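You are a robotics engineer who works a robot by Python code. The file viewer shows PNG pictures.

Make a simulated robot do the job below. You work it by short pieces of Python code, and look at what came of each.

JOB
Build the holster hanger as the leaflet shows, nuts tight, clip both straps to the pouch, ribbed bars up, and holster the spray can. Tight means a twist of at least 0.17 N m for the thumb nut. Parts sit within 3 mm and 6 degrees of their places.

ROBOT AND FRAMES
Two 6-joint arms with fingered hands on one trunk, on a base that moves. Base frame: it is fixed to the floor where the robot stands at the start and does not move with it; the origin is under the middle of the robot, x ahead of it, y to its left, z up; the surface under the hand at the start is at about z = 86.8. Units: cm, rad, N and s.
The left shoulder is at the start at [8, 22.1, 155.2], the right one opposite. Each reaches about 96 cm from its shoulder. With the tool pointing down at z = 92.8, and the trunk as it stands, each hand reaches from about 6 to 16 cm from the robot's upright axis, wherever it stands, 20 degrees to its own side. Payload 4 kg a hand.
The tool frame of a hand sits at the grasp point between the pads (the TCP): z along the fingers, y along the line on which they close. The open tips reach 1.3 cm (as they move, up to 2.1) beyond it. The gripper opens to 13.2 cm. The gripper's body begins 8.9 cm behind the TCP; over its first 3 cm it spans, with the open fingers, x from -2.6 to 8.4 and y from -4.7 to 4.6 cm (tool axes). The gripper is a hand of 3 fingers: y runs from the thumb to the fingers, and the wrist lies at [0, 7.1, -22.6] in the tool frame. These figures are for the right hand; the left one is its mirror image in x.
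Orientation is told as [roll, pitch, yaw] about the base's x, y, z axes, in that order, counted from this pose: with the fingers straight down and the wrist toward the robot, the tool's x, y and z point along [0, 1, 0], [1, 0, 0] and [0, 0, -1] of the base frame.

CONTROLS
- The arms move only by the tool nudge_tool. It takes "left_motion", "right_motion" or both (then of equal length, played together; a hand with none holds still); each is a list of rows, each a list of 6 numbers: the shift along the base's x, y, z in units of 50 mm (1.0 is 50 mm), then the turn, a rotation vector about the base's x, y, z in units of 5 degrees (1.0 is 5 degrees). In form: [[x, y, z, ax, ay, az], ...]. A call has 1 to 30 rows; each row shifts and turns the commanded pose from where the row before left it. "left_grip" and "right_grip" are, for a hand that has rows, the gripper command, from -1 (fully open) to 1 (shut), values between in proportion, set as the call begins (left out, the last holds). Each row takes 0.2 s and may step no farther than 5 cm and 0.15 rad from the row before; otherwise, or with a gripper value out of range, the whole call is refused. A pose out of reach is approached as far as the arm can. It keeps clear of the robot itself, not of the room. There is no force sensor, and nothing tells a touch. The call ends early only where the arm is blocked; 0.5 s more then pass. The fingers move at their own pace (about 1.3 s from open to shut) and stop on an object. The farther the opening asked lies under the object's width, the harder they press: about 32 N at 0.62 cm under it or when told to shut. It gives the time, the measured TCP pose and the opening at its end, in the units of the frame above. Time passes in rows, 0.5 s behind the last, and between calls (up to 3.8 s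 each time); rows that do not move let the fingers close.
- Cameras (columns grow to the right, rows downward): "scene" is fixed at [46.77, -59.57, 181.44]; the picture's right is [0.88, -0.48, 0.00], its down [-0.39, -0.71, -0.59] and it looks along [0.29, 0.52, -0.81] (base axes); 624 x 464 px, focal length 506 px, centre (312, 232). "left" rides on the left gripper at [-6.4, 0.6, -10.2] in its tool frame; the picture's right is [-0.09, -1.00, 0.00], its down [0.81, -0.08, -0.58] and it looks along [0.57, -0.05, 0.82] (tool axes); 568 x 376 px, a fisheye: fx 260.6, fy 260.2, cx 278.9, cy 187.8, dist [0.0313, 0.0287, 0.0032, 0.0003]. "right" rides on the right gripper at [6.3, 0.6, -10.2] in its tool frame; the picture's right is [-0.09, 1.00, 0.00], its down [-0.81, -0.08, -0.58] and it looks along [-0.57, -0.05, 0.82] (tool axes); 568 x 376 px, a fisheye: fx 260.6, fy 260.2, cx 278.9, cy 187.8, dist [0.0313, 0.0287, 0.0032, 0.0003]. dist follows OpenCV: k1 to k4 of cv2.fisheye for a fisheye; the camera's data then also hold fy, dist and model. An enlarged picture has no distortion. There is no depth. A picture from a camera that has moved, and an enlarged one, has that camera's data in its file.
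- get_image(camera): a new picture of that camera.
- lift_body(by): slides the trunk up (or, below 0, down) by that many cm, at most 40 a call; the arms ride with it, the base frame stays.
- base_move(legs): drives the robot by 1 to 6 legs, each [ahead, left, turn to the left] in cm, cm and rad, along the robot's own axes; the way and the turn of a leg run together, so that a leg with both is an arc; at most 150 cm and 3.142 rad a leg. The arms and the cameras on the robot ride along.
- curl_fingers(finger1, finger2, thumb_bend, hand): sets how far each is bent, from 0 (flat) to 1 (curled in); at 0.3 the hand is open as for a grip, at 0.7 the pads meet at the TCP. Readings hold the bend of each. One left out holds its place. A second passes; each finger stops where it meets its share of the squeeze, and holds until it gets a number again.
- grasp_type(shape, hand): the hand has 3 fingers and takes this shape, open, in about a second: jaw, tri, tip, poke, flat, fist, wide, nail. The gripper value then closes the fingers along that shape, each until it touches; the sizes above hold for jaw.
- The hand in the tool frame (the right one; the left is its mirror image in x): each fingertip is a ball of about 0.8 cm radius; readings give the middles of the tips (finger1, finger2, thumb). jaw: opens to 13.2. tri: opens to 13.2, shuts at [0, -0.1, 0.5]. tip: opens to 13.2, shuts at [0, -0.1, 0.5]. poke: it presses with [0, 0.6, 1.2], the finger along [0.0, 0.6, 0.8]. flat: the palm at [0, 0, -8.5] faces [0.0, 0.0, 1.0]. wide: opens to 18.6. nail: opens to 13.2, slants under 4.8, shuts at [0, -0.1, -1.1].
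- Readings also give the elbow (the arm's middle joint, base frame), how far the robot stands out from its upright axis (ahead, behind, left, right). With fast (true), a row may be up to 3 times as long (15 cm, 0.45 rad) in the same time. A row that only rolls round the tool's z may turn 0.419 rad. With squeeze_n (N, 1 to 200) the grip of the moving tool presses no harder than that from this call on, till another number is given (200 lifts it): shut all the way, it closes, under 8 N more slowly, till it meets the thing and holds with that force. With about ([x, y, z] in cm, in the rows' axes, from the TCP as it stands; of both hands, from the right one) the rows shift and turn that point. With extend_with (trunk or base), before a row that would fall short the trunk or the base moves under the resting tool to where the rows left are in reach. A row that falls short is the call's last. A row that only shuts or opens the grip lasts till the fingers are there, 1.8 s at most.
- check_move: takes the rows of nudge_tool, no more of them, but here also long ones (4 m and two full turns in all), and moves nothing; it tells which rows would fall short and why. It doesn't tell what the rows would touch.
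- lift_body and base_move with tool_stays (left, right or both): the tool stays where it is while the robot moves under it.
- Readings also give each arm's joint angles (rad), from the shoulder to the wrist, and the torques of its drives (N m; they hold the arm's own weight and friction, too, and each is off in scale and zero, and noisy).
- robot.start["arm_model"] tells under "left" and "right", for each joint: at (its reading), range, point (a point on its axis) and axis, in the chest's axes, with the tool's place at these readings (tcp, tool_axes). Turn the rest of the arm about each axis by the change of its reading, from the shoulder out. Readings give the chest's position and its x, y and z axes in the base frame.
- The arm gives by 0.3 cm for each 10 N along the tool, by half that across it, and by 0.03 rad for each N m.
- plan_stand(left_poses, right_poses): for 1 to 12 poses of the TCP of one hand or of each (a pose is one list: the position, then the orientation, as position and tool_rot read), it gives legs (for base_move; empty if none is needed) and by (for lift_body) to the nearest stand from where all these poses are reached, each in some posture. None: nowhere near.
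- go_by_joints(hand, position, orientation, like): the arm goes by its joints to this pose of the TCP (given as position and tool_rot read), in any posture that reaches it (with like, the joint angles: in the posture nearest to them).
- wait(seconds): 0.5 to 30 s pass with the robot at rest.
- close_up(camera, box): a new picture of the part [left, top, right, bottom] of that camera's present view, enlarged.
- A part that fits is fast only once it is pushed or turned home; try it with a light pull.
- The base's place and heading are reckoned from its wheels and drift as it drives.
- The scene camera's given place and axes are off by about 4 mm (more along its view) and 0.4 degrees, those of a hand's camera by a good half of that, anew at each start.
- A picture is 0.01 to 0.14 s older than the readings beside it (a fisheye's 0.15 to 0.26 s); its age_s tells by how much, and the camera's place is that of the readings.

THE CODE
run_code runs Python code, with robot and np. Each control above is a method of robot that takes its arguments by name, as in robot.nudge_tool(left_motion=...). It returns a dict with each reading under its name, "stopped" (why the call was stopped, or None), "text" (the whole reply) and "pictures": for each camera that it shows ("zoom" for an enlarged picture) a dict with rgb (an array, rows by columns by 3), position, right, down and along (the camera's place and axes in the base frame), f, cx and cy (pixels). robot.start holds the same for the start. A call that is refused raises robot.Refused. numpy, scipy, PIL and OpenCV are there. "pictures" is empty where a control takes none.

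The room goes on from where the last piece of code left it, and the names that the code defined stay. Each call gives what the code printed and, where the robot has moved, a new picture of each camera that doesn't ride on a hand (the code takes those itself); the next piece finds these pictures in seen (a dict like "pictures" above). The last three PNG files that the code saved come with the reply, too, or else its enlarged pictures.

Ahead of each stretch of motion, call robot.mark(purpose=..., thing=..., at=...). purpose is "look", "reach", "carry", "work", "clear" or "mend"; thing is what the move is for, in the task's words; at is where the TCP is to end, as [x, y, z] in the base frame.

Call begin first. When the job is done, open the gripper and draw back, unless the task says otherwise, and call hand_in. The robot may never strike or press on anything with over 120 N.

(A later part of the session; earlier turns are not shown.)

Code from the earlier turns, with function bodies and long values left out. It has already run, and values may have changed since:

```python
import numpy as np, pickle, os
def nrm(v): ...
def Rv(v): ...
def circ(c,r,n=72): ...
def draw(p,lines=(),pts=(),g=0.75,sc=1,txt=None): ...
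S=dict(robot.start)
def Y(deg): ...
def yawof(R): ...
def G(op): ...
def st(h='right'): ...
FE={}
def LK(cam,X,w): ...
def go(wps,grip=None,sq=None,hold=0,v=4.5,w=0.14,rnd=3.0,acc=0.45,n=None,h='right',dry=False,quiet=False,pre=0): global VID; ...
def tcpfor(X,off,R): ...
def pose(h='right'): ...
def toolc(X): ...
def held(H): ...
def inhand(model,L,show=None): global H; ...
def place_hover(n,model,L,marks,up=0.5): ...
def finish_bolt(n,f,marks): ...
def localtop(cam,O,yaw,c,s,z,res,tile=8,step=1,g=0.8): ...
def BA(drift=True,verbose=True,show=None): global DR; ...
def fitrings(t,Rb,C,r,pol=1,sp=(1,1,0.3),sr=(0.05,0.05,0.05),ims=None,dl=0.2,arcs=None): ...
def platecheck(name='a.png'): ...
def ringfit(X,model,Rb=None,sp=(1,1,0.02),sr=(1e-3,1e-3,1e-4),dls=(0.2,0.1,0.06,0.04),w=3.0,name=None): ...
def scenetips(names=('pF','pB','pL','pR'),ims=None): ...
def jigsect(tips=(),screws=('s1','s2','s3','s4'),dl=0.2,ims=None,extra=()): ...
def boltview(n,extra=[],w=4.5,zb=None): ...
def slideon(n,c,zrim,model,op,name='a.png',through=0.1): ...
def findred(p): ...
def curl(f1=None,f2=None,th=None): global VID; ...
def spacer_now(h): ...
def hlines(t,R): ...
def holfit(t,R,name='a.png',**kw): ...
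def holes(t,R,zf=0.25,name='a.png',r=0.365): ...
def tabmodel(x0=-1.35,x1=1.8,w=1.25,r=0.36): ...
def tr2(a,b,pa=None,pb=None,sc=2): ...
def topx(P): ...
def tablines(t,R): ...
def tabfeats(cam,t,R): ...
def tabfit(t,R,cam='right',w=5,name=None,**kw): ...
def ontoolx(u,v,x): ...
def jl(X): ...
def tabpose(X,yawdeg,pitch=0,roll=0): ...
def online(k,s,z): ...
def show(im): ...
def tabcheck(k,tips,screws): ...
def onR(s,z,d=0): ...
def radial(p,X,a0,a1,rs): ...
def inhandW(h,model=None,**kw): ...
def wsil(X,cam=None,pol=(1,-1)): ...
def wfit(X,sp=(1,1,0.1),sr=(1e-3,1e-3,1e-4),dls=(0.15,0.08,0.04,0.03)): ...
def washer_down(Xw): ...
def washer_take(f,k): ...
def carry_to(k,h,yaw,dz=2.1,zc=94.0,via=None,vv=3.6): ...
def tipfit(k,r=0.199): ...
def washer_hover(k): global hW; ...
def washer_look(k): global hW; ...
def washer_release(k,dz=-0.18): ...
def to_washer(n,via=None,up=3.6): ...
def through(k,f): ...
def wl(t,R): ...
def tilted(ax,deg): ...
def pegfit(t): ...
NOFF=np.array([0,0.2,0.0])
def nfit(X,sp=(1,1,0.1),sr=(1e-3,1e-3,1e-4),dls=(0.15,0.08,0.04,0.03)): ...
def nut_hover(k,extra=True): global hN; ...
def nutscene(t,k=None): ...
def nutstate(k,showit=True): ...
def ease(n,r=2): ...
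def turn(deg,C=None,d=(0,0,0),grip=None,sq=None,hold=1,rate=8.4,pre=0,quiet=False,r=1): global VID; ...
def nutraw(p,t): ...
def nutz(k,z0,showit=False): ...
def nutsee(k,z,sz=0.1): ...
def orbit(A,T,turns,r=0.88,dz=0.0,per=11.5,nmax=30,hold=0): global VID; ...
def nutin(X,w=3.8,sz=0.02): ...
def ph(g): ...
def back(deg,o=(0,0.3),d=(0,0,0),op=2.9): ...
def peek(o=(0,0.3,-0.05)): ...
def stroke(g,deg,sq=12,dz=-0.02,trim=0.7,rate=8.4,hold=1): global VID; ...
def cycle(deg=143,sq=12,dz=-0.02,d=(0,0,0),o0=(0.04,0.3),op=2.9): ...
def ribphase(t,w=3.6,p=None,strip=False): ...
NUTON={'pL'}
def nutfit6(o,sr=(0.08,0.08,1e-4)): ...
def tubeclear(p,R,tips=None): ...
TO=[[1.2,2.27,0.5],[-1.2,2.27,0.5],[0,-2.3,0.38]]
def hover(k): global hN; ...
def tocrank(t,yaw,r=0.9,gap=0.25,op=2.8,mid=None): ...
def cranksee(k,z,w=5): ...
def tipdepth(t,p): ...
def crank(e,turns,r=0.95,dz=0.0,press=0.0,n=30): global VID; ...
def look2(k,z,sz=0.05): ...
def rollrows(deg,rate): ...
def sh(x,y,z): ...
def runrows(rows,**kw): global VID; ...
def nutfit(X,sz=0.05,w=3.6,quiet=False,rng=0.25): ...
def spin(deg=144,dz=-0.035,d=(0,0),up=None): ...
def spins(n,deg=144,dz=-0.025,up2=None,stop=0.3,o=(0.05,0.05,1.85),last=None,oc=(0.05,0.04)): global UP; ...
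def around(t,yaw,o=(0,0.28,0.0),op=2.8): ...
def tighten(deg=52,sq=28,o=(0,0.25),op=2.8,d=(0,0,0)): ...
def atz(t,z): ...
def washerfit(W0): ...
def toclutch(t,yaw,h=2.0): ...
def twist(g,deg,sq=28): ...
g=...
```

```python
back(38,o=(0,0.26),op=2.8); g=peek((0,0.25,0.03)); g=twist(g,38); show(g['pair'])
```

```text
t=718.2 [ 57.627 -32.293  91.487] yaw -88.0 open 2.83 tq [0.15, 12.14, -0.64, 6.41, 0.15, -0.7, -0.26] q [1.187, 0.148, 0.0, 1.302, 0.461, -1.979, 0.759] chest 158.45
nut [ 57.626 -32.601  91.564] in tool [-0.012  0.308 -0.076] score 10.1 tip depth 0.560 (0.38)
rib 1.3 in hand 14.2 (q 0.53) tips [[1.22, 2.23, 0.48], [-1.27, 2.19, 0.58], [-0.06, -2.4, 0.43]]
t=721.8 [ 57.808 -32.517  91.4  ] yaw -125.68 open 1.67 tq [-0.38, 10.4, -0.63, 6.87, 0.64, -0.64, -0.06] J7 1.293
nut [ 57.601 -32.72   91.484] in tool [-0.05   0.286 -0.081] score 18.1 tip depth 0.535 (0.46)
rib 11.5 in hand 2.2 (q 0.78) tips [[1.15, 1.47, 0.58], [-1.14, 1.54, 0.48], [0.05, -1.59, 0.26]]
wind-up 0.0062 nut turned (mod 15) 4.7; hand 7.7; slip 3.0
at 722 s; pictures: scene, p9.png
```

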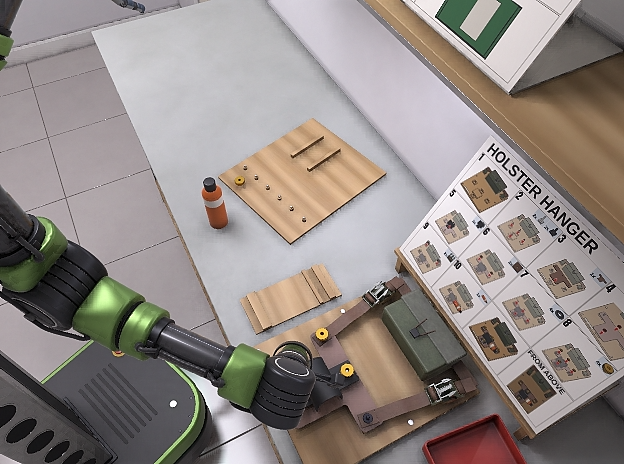

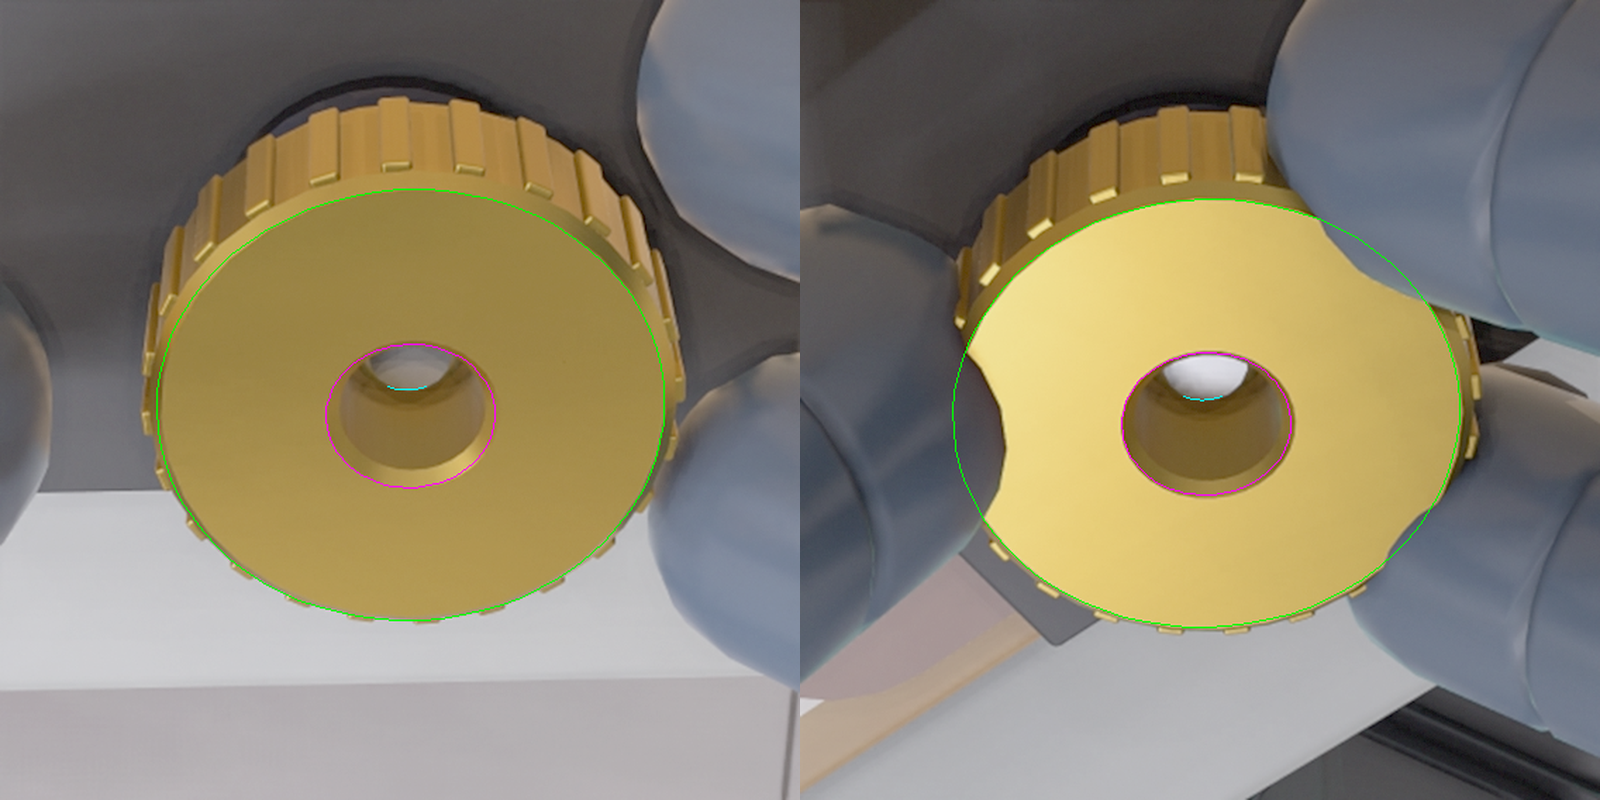

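```python
AM=robot.start['arm_model']['right']
def jac(q):
    Rr=np.eye(3); tt=np.zeros(3); ax=[]; pt=[]
    for i in range(7):
        a=Rr@np.array(AM['axis'][i]); p_=Rr@np.array(AM['point'][i])+tt; ax.append(a); pt.append(p_)
        if np.linalg.norm(a)>0:
            Ri=Rv(nrm(a)*(q[i]-AM['at'][i])); tt=Ri@(tt-p_)+p_; Rr=Ri@Rr
    tcp=Rr@np.array(AM['tcp'])+tt
    return np.array([np.r_[np.cross(a,(tcp-p_)/100),a] for a,p_ in zip(ax,pt)])
def twistest(q,tq,base):
    J=jac(q); d=np.array(tq)-base; k=[0,1,3,4,5,6]; sd=np.array([0.55,1.3,0.9,0.17,0.2,0.09]); pr=np.array([6,6,6,0.12,0.12,1.0])
    A=np.r_[J[k]/sd[:,None],np.diag(1/pr)]; x=np.linalg.lstsq(A,np.r_[d[k]/sd,np.zeros(6)],rcond=None)[0]; c=np.sqrt(np.diag(np.linalg.inv(A.T@A)))
    print('F',x[:3].round(1),'T',x[3:].round(2),'twist %.2f +- %.2f'%(-x[5],c[5])); return -x[5]
q=S['right_joint angles']; bF=np.array([0.4,9.3,0,6.0,0.3,-0.45,-0.12])
for tq in([2.15, 9.1, -1.11, 6.93, 0.21, -0.23, 0.05],[1.6, 10.19, -0.59, 6.03, 0.4, -0.46, 0.11],[-0.38, 10.4, -0.63, 6.87, 0.64, -0.64, -0.06]): twistest(q,tq,bF)
print('pB'); qB=[1.066,0.345,0,1.03,0.65,-1.65,1.16]; bB=np.array([0.6,14.2,0,5.8,0.33,-0.45,-0.13])
for tq in([-1.25, 13.93, -0.79, 6.04, 0.77, -0.86, 0.14],[0.41, 14.39, -0.3, 7.36, 0.34, -0.67, 0.15]): twistest(qB,tq,bB)
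print('pL'); qL=[0.777,-0.038,0,1.504,0.134,-0.778,2.939]; bL=np.array([-0.4,9.5,0,7.4,0.15,0.75,0.0])
for tq in([-1.01, 11.11, 0.0, 7.18, 0.45, 1.3, 0.18],[-0.85, 9.18, -0.42, 6.77, 0.92, 1.07, 0.54],[-0.68, 9.44, -0.83, 6.31, 0.49, 0.58, 0.18],[-0.6, 10.57, -0.56, 8.06, 0.57, 0.91, 0.33]): twistest(qL,tq,bL)
back(32,o=(0,0.26),op=2.8); g=peek((0,0.25,0.03)); g=twist(g,32); twistest(S['right_joint angles'],S['right_joint torques'],bF); show(g['pair'])
```

```text
F [-1.6 -1.   1.9] T [ 0.   -0.06 -0.27] twist 0.27 +- 0.12
F [-1.   0.   2.2] T [ 0.02 -0.05 -0.26] twist 0.26 +- 0.12
F [0.8 0.9 2.7] T [ 0.    0.03 -0.01] twist 0.01 +- 0.12
pB
F [1.1 3.  1.4] T [-0.02  0.07 -0.15] twist 0.15 +- 0.12
F [-0.9  0.9  3. ] T [-0.02  0.04 -0.18] twist 0.18 +- 0.12
pL
F [ 3.2 -1.  -1.9] T [-0.    0.   -0.11] twist 0.11 +- 0.14
F [ 3.4  0.7 -2.6] T [ 0.02 -0.03 -0.39] twist 0.39 +- 0.14
F [ 0.9  1.  -1.7] T [ 0.02 -0.01 -0.08] twist 0.08 +- 0.14
F [1.2 0.8 1.5] T [ 0.01 -0.01 -0.25] twist 0.25 +- 0.14
t=725.5 [ 57.646 -32.383  91.461] yaw -93.8 open 2.71 tq [0.12, 11.91, -0.73, 6.13, 0.14, -0.41, -0.32] q [1.199, 0.14, 0.0, 1.314, 0.501, -1.941, 0.846] chest 158.45
nut [ 57.578 -32.676  91.459] in tool [-0.049  0.297  0.003] score 11.1 tip depth 0.545 (0.39)
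rib 12.4 in hand 1.3 (q 0.53) tips [[1.25, 2.21, 0.43], [-1.17, 2.14, 0.6], [-0.02, -2.26, 0.44]]
t=728.4 [ 58.007 -32.528  91.378] yaw -125.61 open 1.65 tq [1.46, 7.73, -0.26, 6.33, 0.12, -1.4, 0.6] J7 1.292
nut [ 57.611 -32.567  91.458] in tool [-0.3    0.262 -0.076] score 18.6 tip depth 0.555 (0.49)
rib 0.9 in hand 6.5 (q 0.70) tips [[1.29, 1.03, 0.36], [-1.19, 1.75, 0.63], [0.04, -1.42, 0.21]]
wind-up 0.0055 nut turned (mod 15) 11.5; hand 1.8; slip 5.2
F [-3.7  3.7  4.6] T [ 0.01 -0.01 -0.32] twist 0.32 +- 0.12
at 728 s; pictures: scene, p10.png
```

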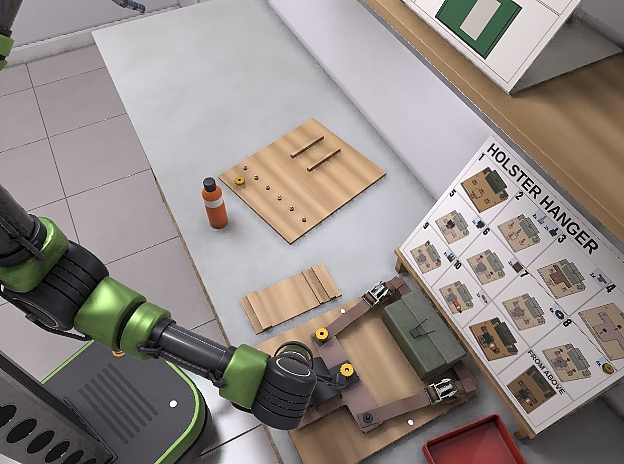

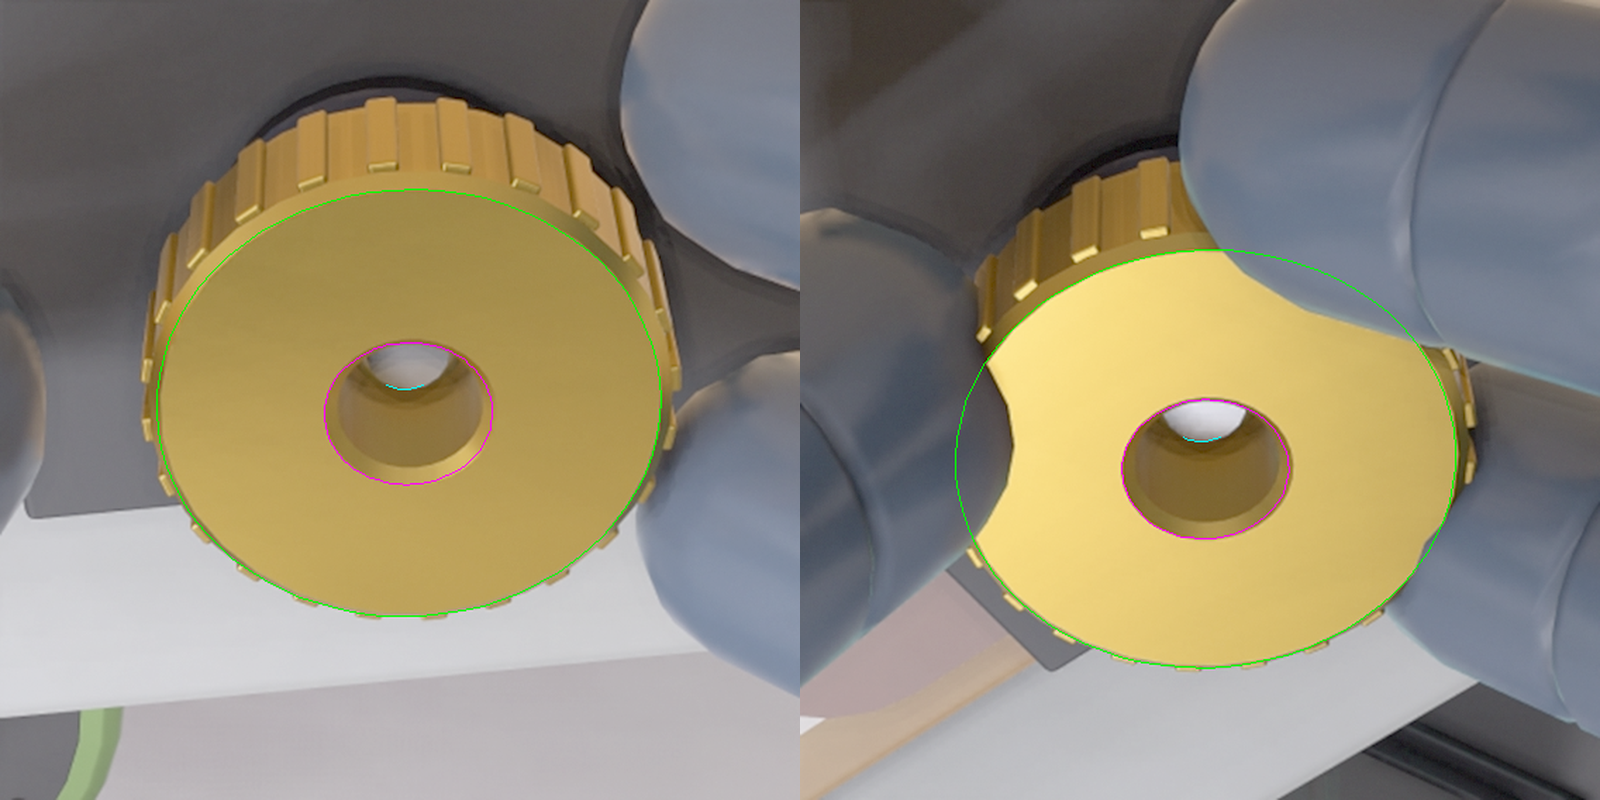

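```python
back(36,o=(0,0.26),op=2.8,d=(0,0,-0.03)); g=peek((0,0.25,0.0)); g=twist(g,36,sq=40); twistest(S['right_joint angles'],S['right_joint torques'],bF); show(g['pair'])
```

```text
t=731.6 [ 57.669 -32.39   91.351] yaw -89.7 open 2.52 tq [-0.59, 11.67, -0.82, 6.1, 0.32, -1.02, -0.28] q [1.192, 0.148, 0.0, 1.302, 0.471, -1.965, 0.784] chest 158.4
nut [ 57.63  -32.588  91.468] in tool [-0.04   0.199 -0.117] score 10.5 tip depth 0.555 (0.39)
rib 2.5 in hand 2.2 (q 0.53) tips [[1.18, 1.6, 0.36], [-1.23, 2.34, 0.54], [0.01, -2.02, 0.26]]
t=734.8 [ 57.825 -32.328  91.343] yaw -125.55 open 1.82 tq [1.13, 9.6, -0.49, 6.83, 0.03, -0.11, 0.26] J7 1.292
nut [ 57.656 -32.581  91.528] in tool [ 0.009  0.306 -0.182] score 18.3 tip depth 0.530 (0.46)
rib 4.5 in hand 10.1 (q 0.75) tips [[1.23, 1.54, 0.41], [-1.2, 1.62, 0.53], [0.06, -1.42, 0.31]]
wind-up 0.0043 nut turned (mod 15) 13.0; hand 5.9; slip -7.1
F [-1.2 -0.7  0.9] T [-0.01  0.02 -0.46] twist 0.46 +- 0.12
at 735 s; pictures: scene, p11.png
```

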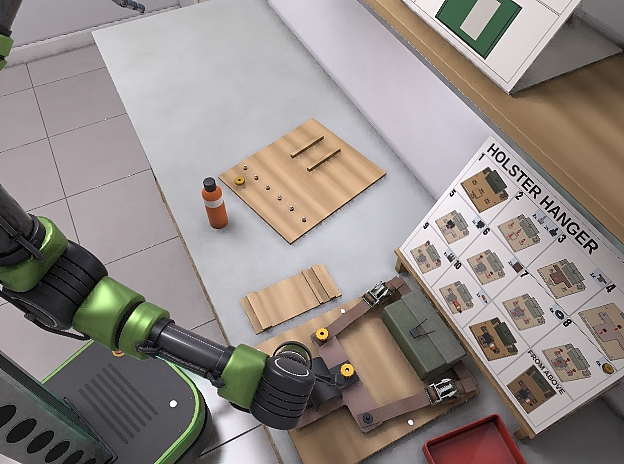

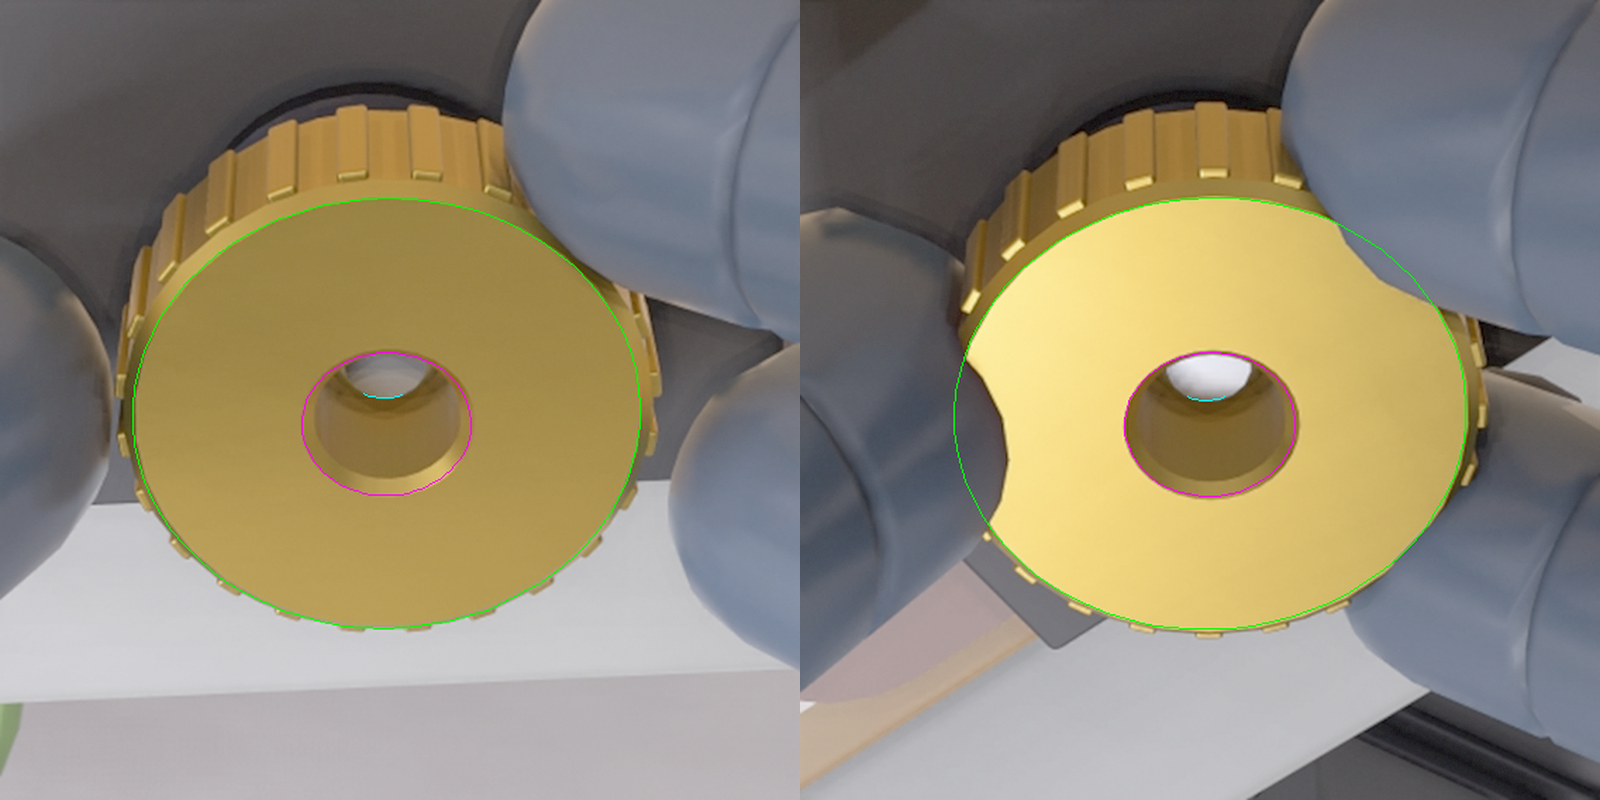

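```python
NUTON.add('pF'); NT={'pF':np.array([57.62,-32.60,91.45]),'pB':np.array([68.79,-33.01,91.45]),'pL':np.array([68.58,-24.28,90.82])}
p,R=pose(); R1=Y(-60); tp=tcpfor(NT['pB'],[0,0.28,1.9],R1)
W=[(np.r_[p[:2],95.6],Y(-118)),(np.r_[tp[:2]+[-0.5,0],95.6],Y(-76)),(tp,R1)]; kw=dict(v=[1.3,3,1.0],rnd=[1.2,1.2])
P,RR,mg=go(W,dry=True,**kw); print(mg.round(2),np.round([tubeclear(a,b.as_matrix(),TO) for a,b in zip(P,RR)],1))
robot.mark(purpose='reach',thing='thumb nut',at=(tp-[0,0,1.9]).tolist())
go(W,grip=G(2.9),sq=200,pre=3,hold=1,**kw); st()
g=nutfit(NT['pB'],sz=0.15); print(ph(g)); show(g['im'])
```

```text
rows 13 margin 0.0 can 34.4 every row is in reach
[ 0.34  0.32  0.28  0.23  0.19  0.13  0.09  0.05  0.03  0.01 -0.    0.    0.01  0.02] [0.1 0.3 0.8 1.5 2.1 1.8 1.  0.8 0.8 1.6 2.2 1.7 1.3 1.2]
rows 17 margin 0.0 can 34.4 every row is in reach
t=739.2 at [ 68.505 -32.862  93.326] err [-0.145 -0.094 -0.024] rot err [ 0.35  0.2  -0.22] yaw -60.2 open 2.85 chest z 158.55
t=739.2 [ 68.505 -32.862  93.326] rpy [  0.06   0.34 -60.16] open 2.85 tips [[1.27, 2.21, 0.47], [-1.22, 2.24, 0.49], [0.01, -2.38, 0.39]] bend [0.62, 0.62, 0.61] chest [14.81, 10.92, 158.55]
nut [ 68.774 -33.009  91.555] in tool [0.16  0.274 1.769] score 10.5 tip depth 0.540 (0.26)
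rib 1.6 in hand 1.9 (q 0.76)
at 739 s; pictures: scene, p0.png
```

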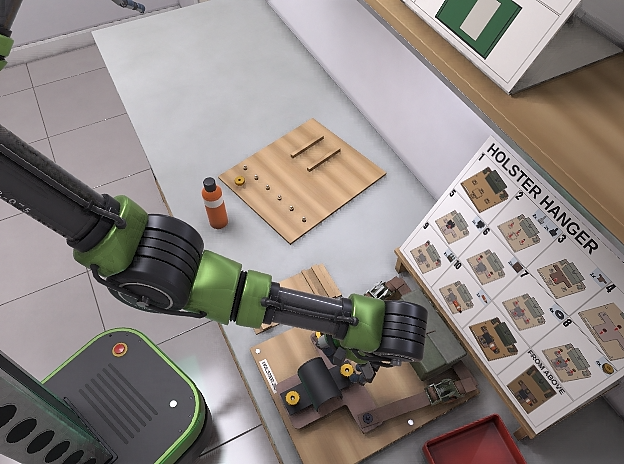

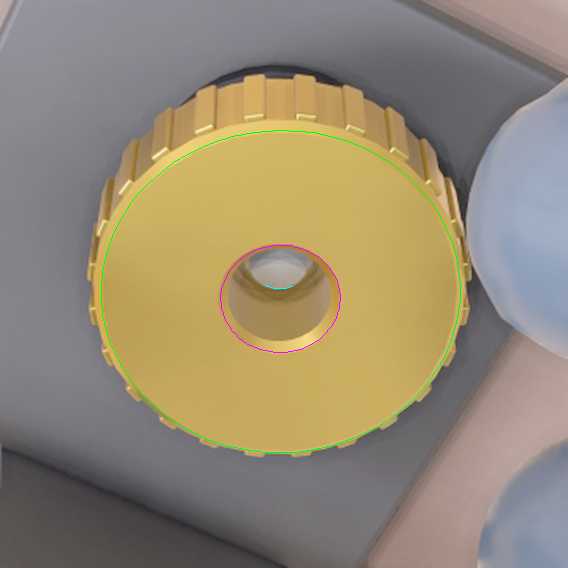

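```python
robot.mark(purpose='work',thing='thumb nut',at=(NT['pB']+[0,0,-0.05]).tolist())
g=around(atz(g['t'],g['t'][2]-0.12),-60,o=(0,0.28,-0.06),op=2.85); o=toolc(g['t'])
if abs(o[0])<0.2 and abs(o[1]-0.28)<0.2:
    g=twist(g,50,sq=40); twistest(S['right_joint angles'],S['right_joint torques'],bB); show(g['pair'])
else: show(g['im'])
```

```text
tube 0.19151068333663396
rows 7 margin 0.02 can 36.1 every row is in reach
t=740.9 at [ 68.694 -32.772  91.426] err [0.116 0.022 0.051] rot err [ 0.11 -0.16 -0.15] yaw -60.2 open 2.85 chest z 158.55
nut [ 68.814 -33.014  91.426] in tool [-0.016  0.27   0.   ] score 12.2 tip depth 0.535 (0.30)
rib 1.7 in hand 1.9 (q 0.74) tips [[1.27, 2.21, 0.47], [-1.22, 2.24, 0.49], [0.01, -2.38, 0.39]]
t=744.5 [ 69.002 -32.798  91.453] yaw -109.96 open 1.73 tq [0.81, 12.51, -1.55, 6.15, 0.46, -0.96, 0.43] J7 1.164
nut [ 68.66  -32.975  91.545] in tool [-0.261  0.284 -0.09 ] score 15.9 tip depth 0.545 (0.44)
rib 6.2 in hand 11.2 (q 0.78) tips [[1.19, 1.26, 0.39], [-1.22, 1.73, 0.47], [0.03, -1.44, 0.26]]
wind-up 0.0037 nut turned (mod 15) 10.5; hand 4.8; slip -5.7
F [-1.6  2.6  2.2] T [-0.    0.   -0.38] twist 0.38 +- 0.12
at 745 s; pictures: scene, p1.png
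```

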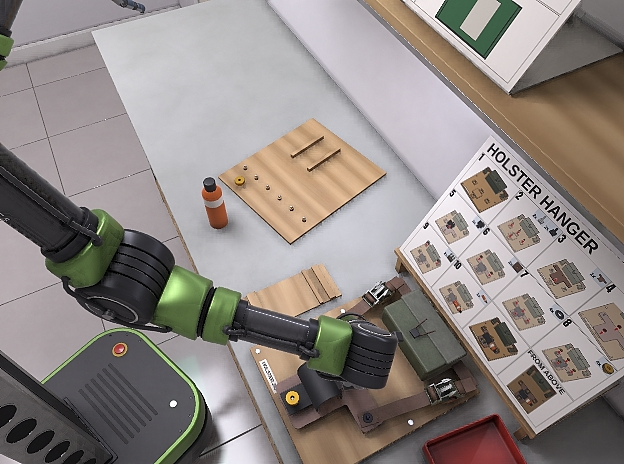

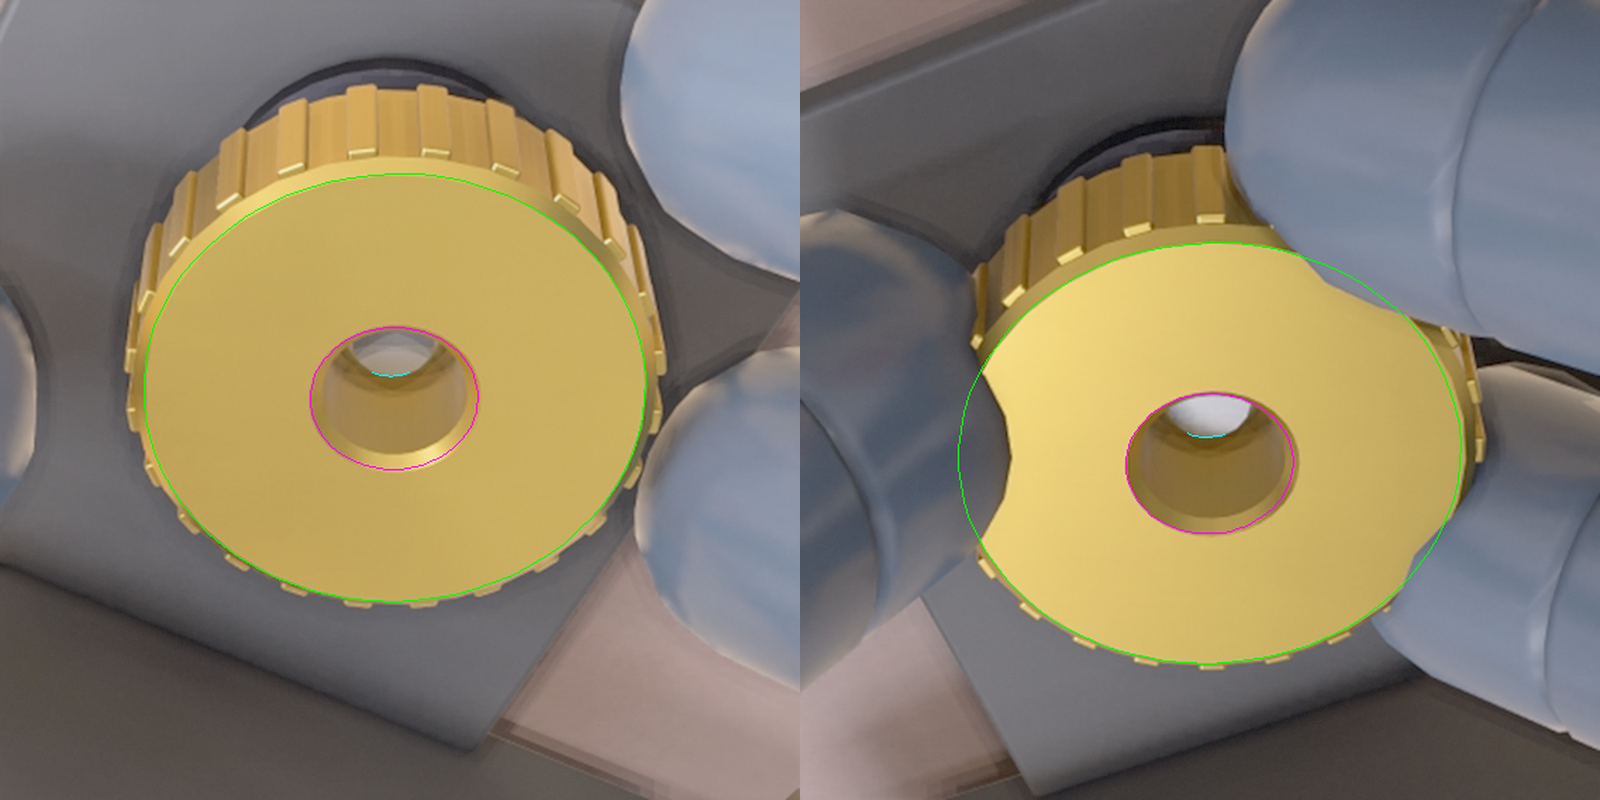

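```python
p,R=pose(); R1=Y(-130); tp=tcpfor(NT['pL'],[0,0.28,1.9],R1)
W=[(np.r_[p[:2]+[0.1,0],93.8],Y(-108)),(np.r_[tp[:2],93.6],Y(-127)),(tp,R1)]; kw=dict(v=[1.0,3,0.8],rnd=[0.8,0.8])
P,RR,mg=go(W,dry=True,**kw); print(mg.round(2),np.round([tubeclear(a,b.as_matrix(),TO) for a,b in zip(P,RR)],1))
robot.mark(purpose='reach',thing='thumb nut',at=(tp-[0,0,1.9]).tolist())
go(W,grip=G(3.0),sq=200,pre=3,hold=1,**kw); st()
g=nutfit(NT['pL'],sz=0.15); print(ph(g)); i0=g['im']
robot.mark(purpose='work',thing='thumb nut',at=(NT['pL']+[0,0,-0.05]).tolist())
g=around(atz(g['t'],g['t'][2]-0.1),-130,o=(0,0.28,-0.06),op=3.0); show([i0,g['im']])
```

```text
rows 8 margin 0.3 can 31.8 every row is in reach
[0.37 0.36 0.33 0.3  0.35 0.43 0.52 0.56 0.58] [0.4 0.5 0.8 1.2 1.  0.6 1.7 1.7 1.6]
rows 12 margin 0.3 can 31.8 every row is in reach
t=748.0 at [ 68.617 -23.995  92.66 ] err [-0.143  0.071 -0.06 ] rot err [-0.06 -0.02 -0.01] yaw -130.0 open 3.07 chest z 158.56
t=748.0 [ 68.617 -23.995  92.66 ] rpy [   0.11    0.   -130.  ] open 3.07 tips [[1.16, 2.31, 0.52], [-1.24, 2.32, 0.49], [-0.05, -2.38, 0.4]] bend [0.61, 0.61, 0.61] chest [14.62, 11.03, 158.56]
nut [ 68.52  -24.195  90.758] in tool [0.053 0.215 1.902] score 25.6 tip depth 0.540 (0.59)
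rib 11.2 in hand 6.2 (q 0.97)
tube 0.5726105571186786
rows 7 margin 0.58 can 31.6 every row is in reach
t=749.5 at [ 68.662 -24.074  90.57 ] err [-0.001 -0.129 -0.028] rot err [-0.02  0.02 -0.07] yaw -130.1 open 3.07 chest z 158.56
nut [ 68.572 -24.344  90.582] in tool [ 0.105  0.265 -0.012] score 23.3 tip depth 0.565 (0.46)
rib 11.5 in hand 6.5 (q 0.88) tips [[1.16, 2.31, 0.52], [-1.24, 2.32, 0.49], [-0.05, -2.38, 0.4]]
at 750 s; pictures: scene, p2.png
```

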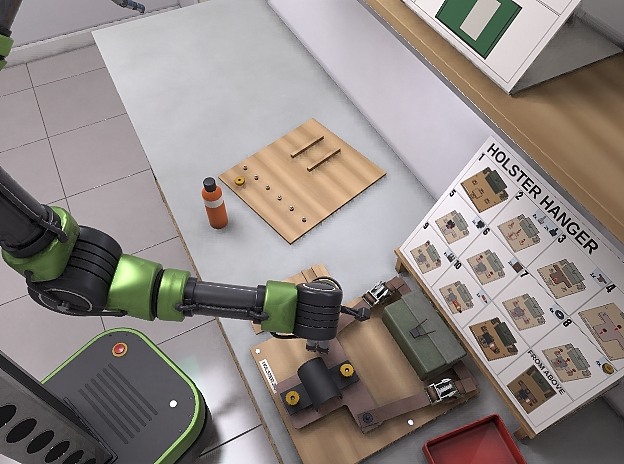

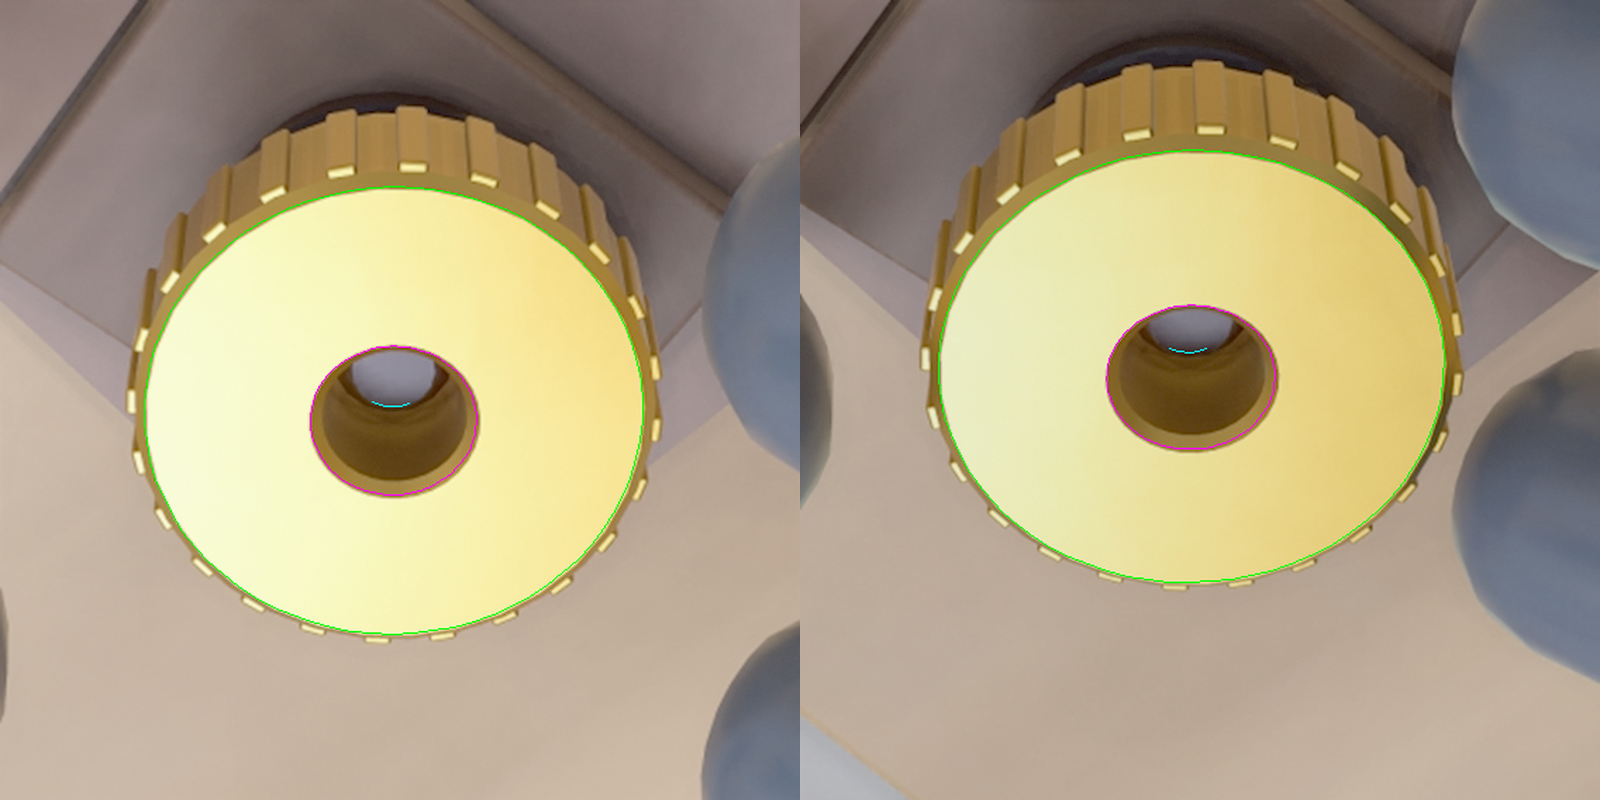

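```python
g=twist(g,66,sq=40); twistest(S['right_joint angles'],S['right_joint torques'],bL); show(g['pair'])
```

```text
t=753.8 [ 68.917 -24.235  90.637] yaw 164.02 open 1.89 tq [1.0, 10.14, -0.86, 8.21, -0.19, 1.24, -0.15] J7 2.922
nut [ 68.539 -24.38   90.863] in tool [ 0.244  0.324 -0.226] score 17.1 tip depth 0.550 (0.46)
rib 7.8 in hand 8.7 (q 0.64) tips [[1.22, 1.71, 0.49], [-1.3, 1.33, 0.34], [-0.05, -1.37, 0.16]]
wind-up -0.0003 nut turned (mod 15) 3.7; hand 5.9; slip 2.2
F [-0.3 -2.7  0.3] T [ 0.01 -0.03 -0.09] twist 0.09 +- 0.14
at 754 s; pictures: scene, p3.png
```

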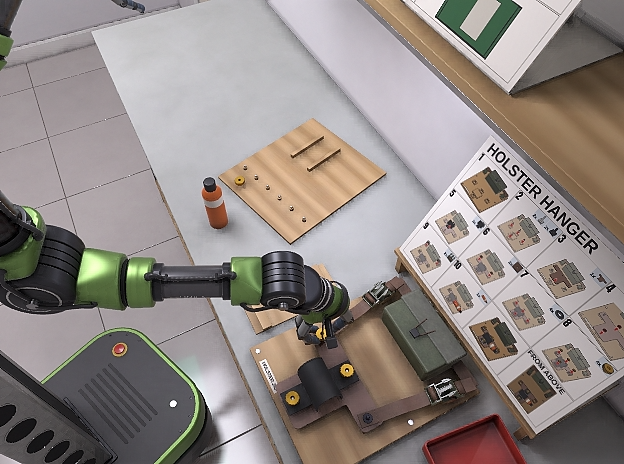

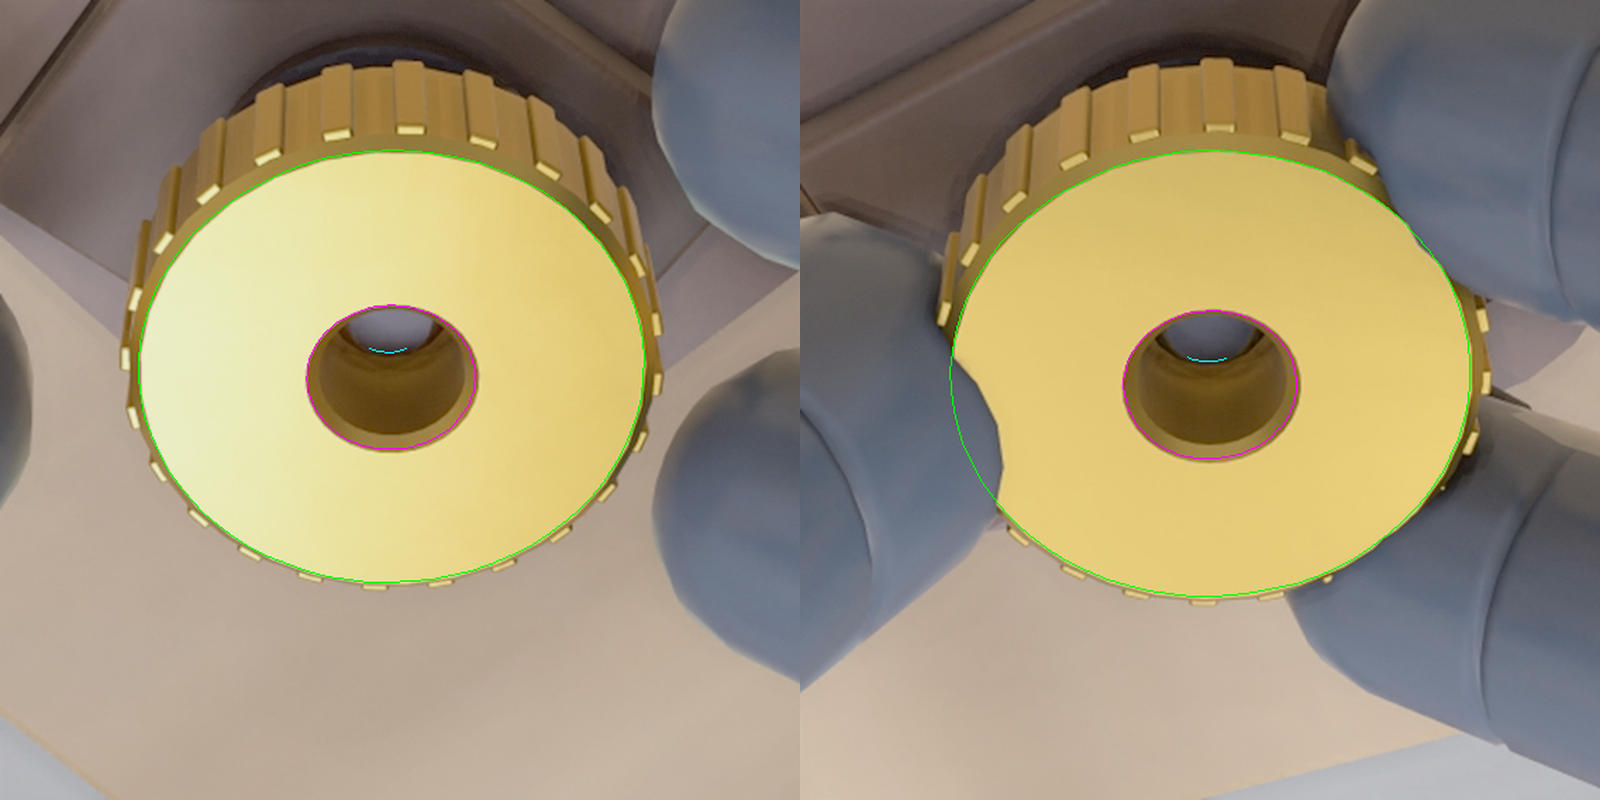

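```python
p,R=pose(); back(11,o=(0.1,0.3),op=3.1,d=R@[0.1,0,-0.08]); g=peek((0.05,0.28,-0.1)); print(S['right_joint torques'])
o=toolc(g['t']); show(g['im'])
```

```text
t=756.1 [ 68.851 -24.289  90.682] yaw 174.9 open 3.17 tq [1.09, 8.29, -0.2, 6.74, 0.06, 0.42, -0.27] q [0.808, -0.03, 0.0, 1.491, 0.325, -0.82, 2.616] chest 158.52
nut [ 68.514 -24.362  90.698] in tool [ 0.103  0.329 -0.016] score 21.6 tip depth 0.515 (0.48)
rib 9.4 in hand 14.5 (q 0.83) tips [[1.08, 2.32, 0.55], [-1.19, 2.28, 0.48], [0.0, -2.44, 0.32]]
[1.09, 8.29, -0.2, 6.74, 0.06, 0.42, -0.27]
at 756 s; pictures: scene, p4.png
```

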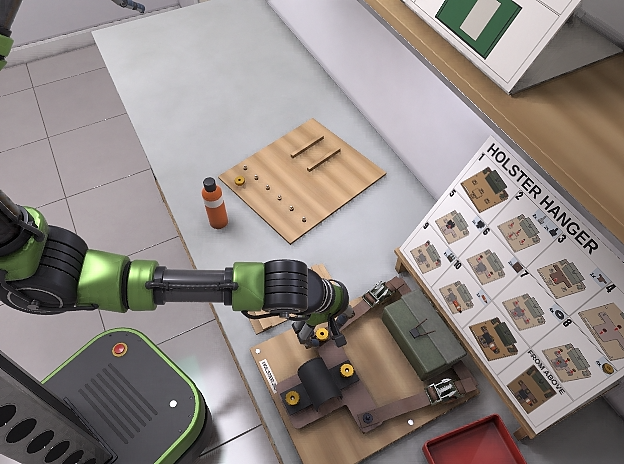

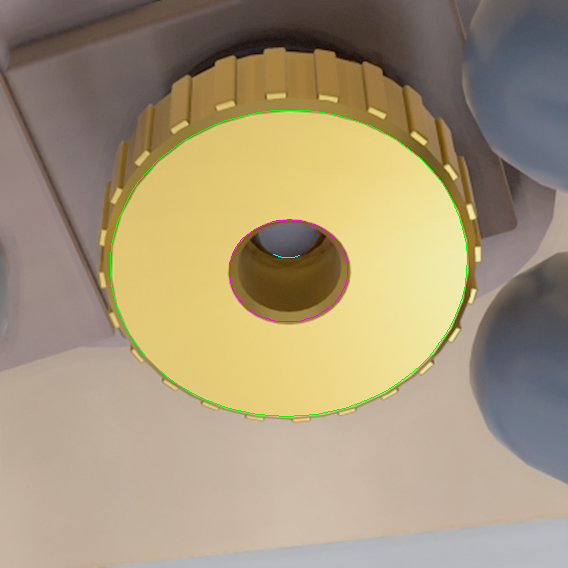

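```python
i0=g['im']; a0=ribphase(g['t'])[0]; r0=S['right_tool_rot'][2]
stroke(g,11,sq=40,dz=0,trim=0.7,rate=4,hold=0); print('wind-up',S['right_tool_rot'][2]-(r0-np.radians(11))); g=peek((0.03,0.28,-0.05)); print('nut turned',(a0-ribphase(g['t'])[0])%15)
twistest(S['right_joint angles'],S['right_joint torques'],bL); twistest(S['right_joint angles'],S['right_joint torques'],np.array([0.2,8.8,0,7.0,0.06,0.6,-0.17])); show([i0,g['im']])
```

```text
t=758.8 [ 68.751 -24.447  90.726] yaw 164.52 open 1.84 tq [-0.22, 8.75, -0.33, 8.08, 0.2, 0.97, 0.03] J7 2.904
wind-up 0.01098621771937669
nut [ 68.458 -24.323  90.839] in tool [-0.041  0.315 -0.114] score 19.2 tip depth 0.540 (0.46)
rib 8.9 in hand 9.3 (q 0.72) tips [[1.19, 1.54, 0.42], [-1.2, 1.59, 0.45], [0.06, -1.43, 0.18]]
nut turned 0.5567463412189575
F [ 0.4 -0.4  0.3] T [-0.01 -0.02 -0.06] twist 0.06 +- 0.14
F [ 1.3 -0.1  0.8] T [-0.02 -0.   -0.18] twist 0.18 +- 0.14
at 759 s; pictures: scene, p5.png
```

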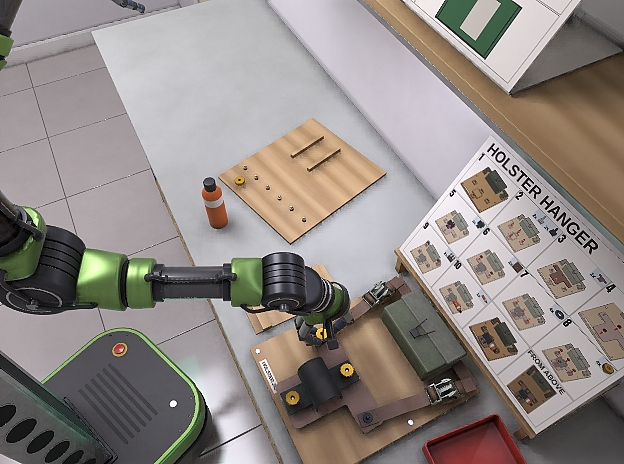

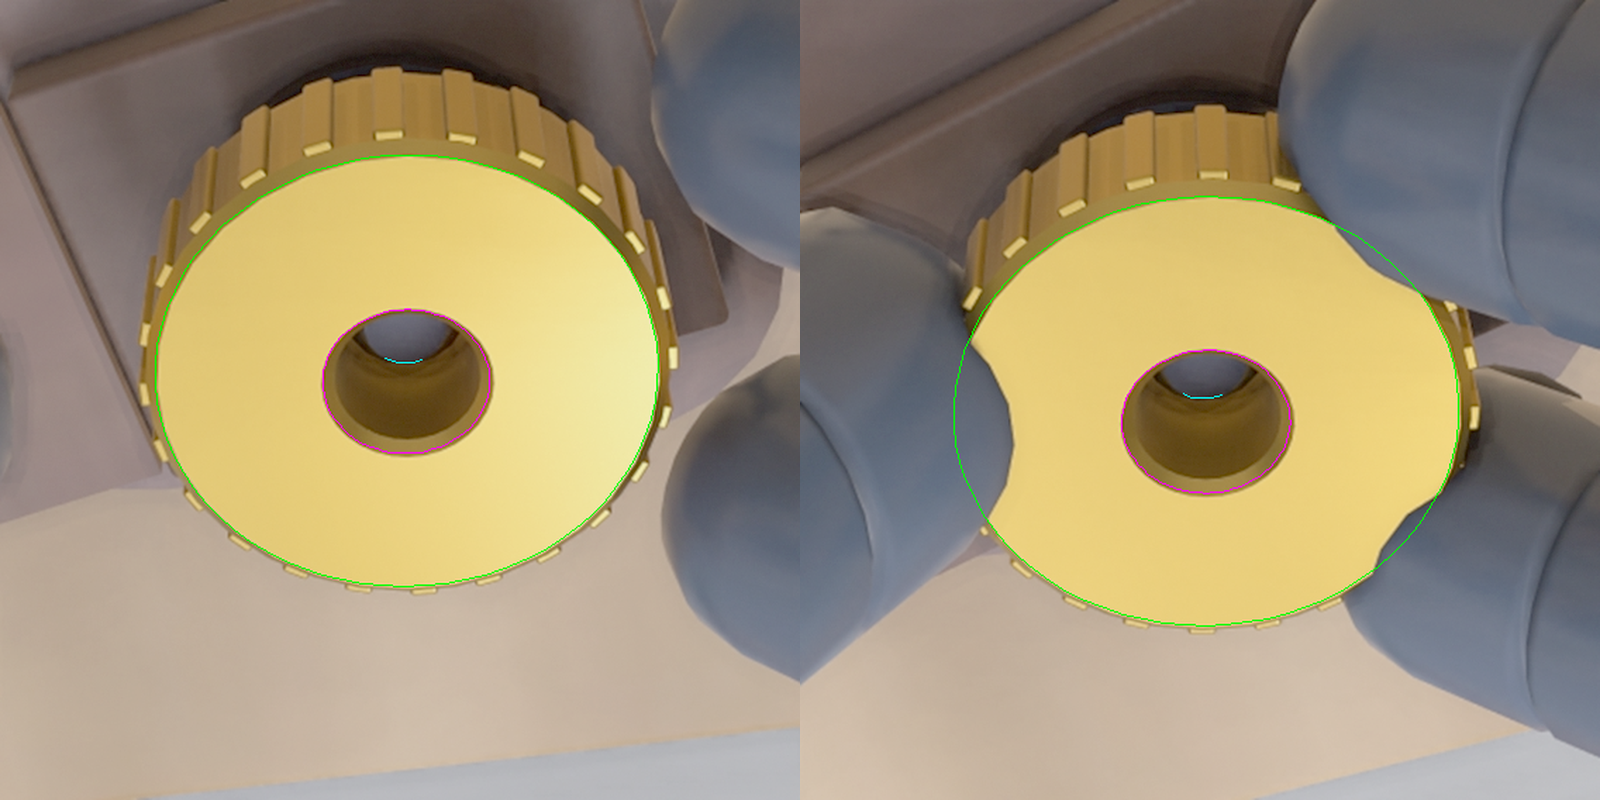

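```python
p,R=pose(); X=np.r_[FE['n1'][:2]+[-0.1,-0.35],88.33]; R1=Y(-100); tp=tcpfor(X,NOFF,R1)
W=[(p+[0,0,2.6],Y(-194)),(np.r_[72.5,-4,95],Y(-150)),(tp+[0.6,-2,5.0],Y(-106)),(tp+[0,0,2.2],R1)]; kw=dict(v=[1.5,4.5,4.5,1.5],rnd=[1.0,6,2])
P,RR,mg=go(W,dry=True,**kw); print(mg.round(2))
robot.mark(purpose='reach',thing='thumb nut',at=tp.tolist())
go(W,grip=G(3.3),sq=200,pre=2,hold=1,**kw)
g=nutfit(X,sz=0.1,rng=0.35); t=g['t']; print(t-X); show([g['im'],draw(LK('right',X,8),[circ(t,1.155)],g=0.7)])
```

```text
rows 17 margin 0.09 can 3.4 every row is in reach
[0.09 0.09 0.1  0.15 0.23 0.3  0.36 0.43 0.49 0.55 0.6  0.66 0.73 0.81 0.9  0.95 1.   1.01]
rows 20 margin 0.09 can 3.4 every row is in reach
t=764.0 at [72.307 22.38  90.46 ] err [ 0.145  0.025 -0.07 ] rot err [ 0.16  0.01 -0.5 ] yaw -100.5 open 3.43 chest z 158.45
nut [72.125 22.132 88.269] in tool [-0.133  0.283  2.19 ] score 23.7 tip depth 1.095 (0.28)
[-0.003 -0.026 -0.061]
at 764 s; pictures: scene, p6.png
```

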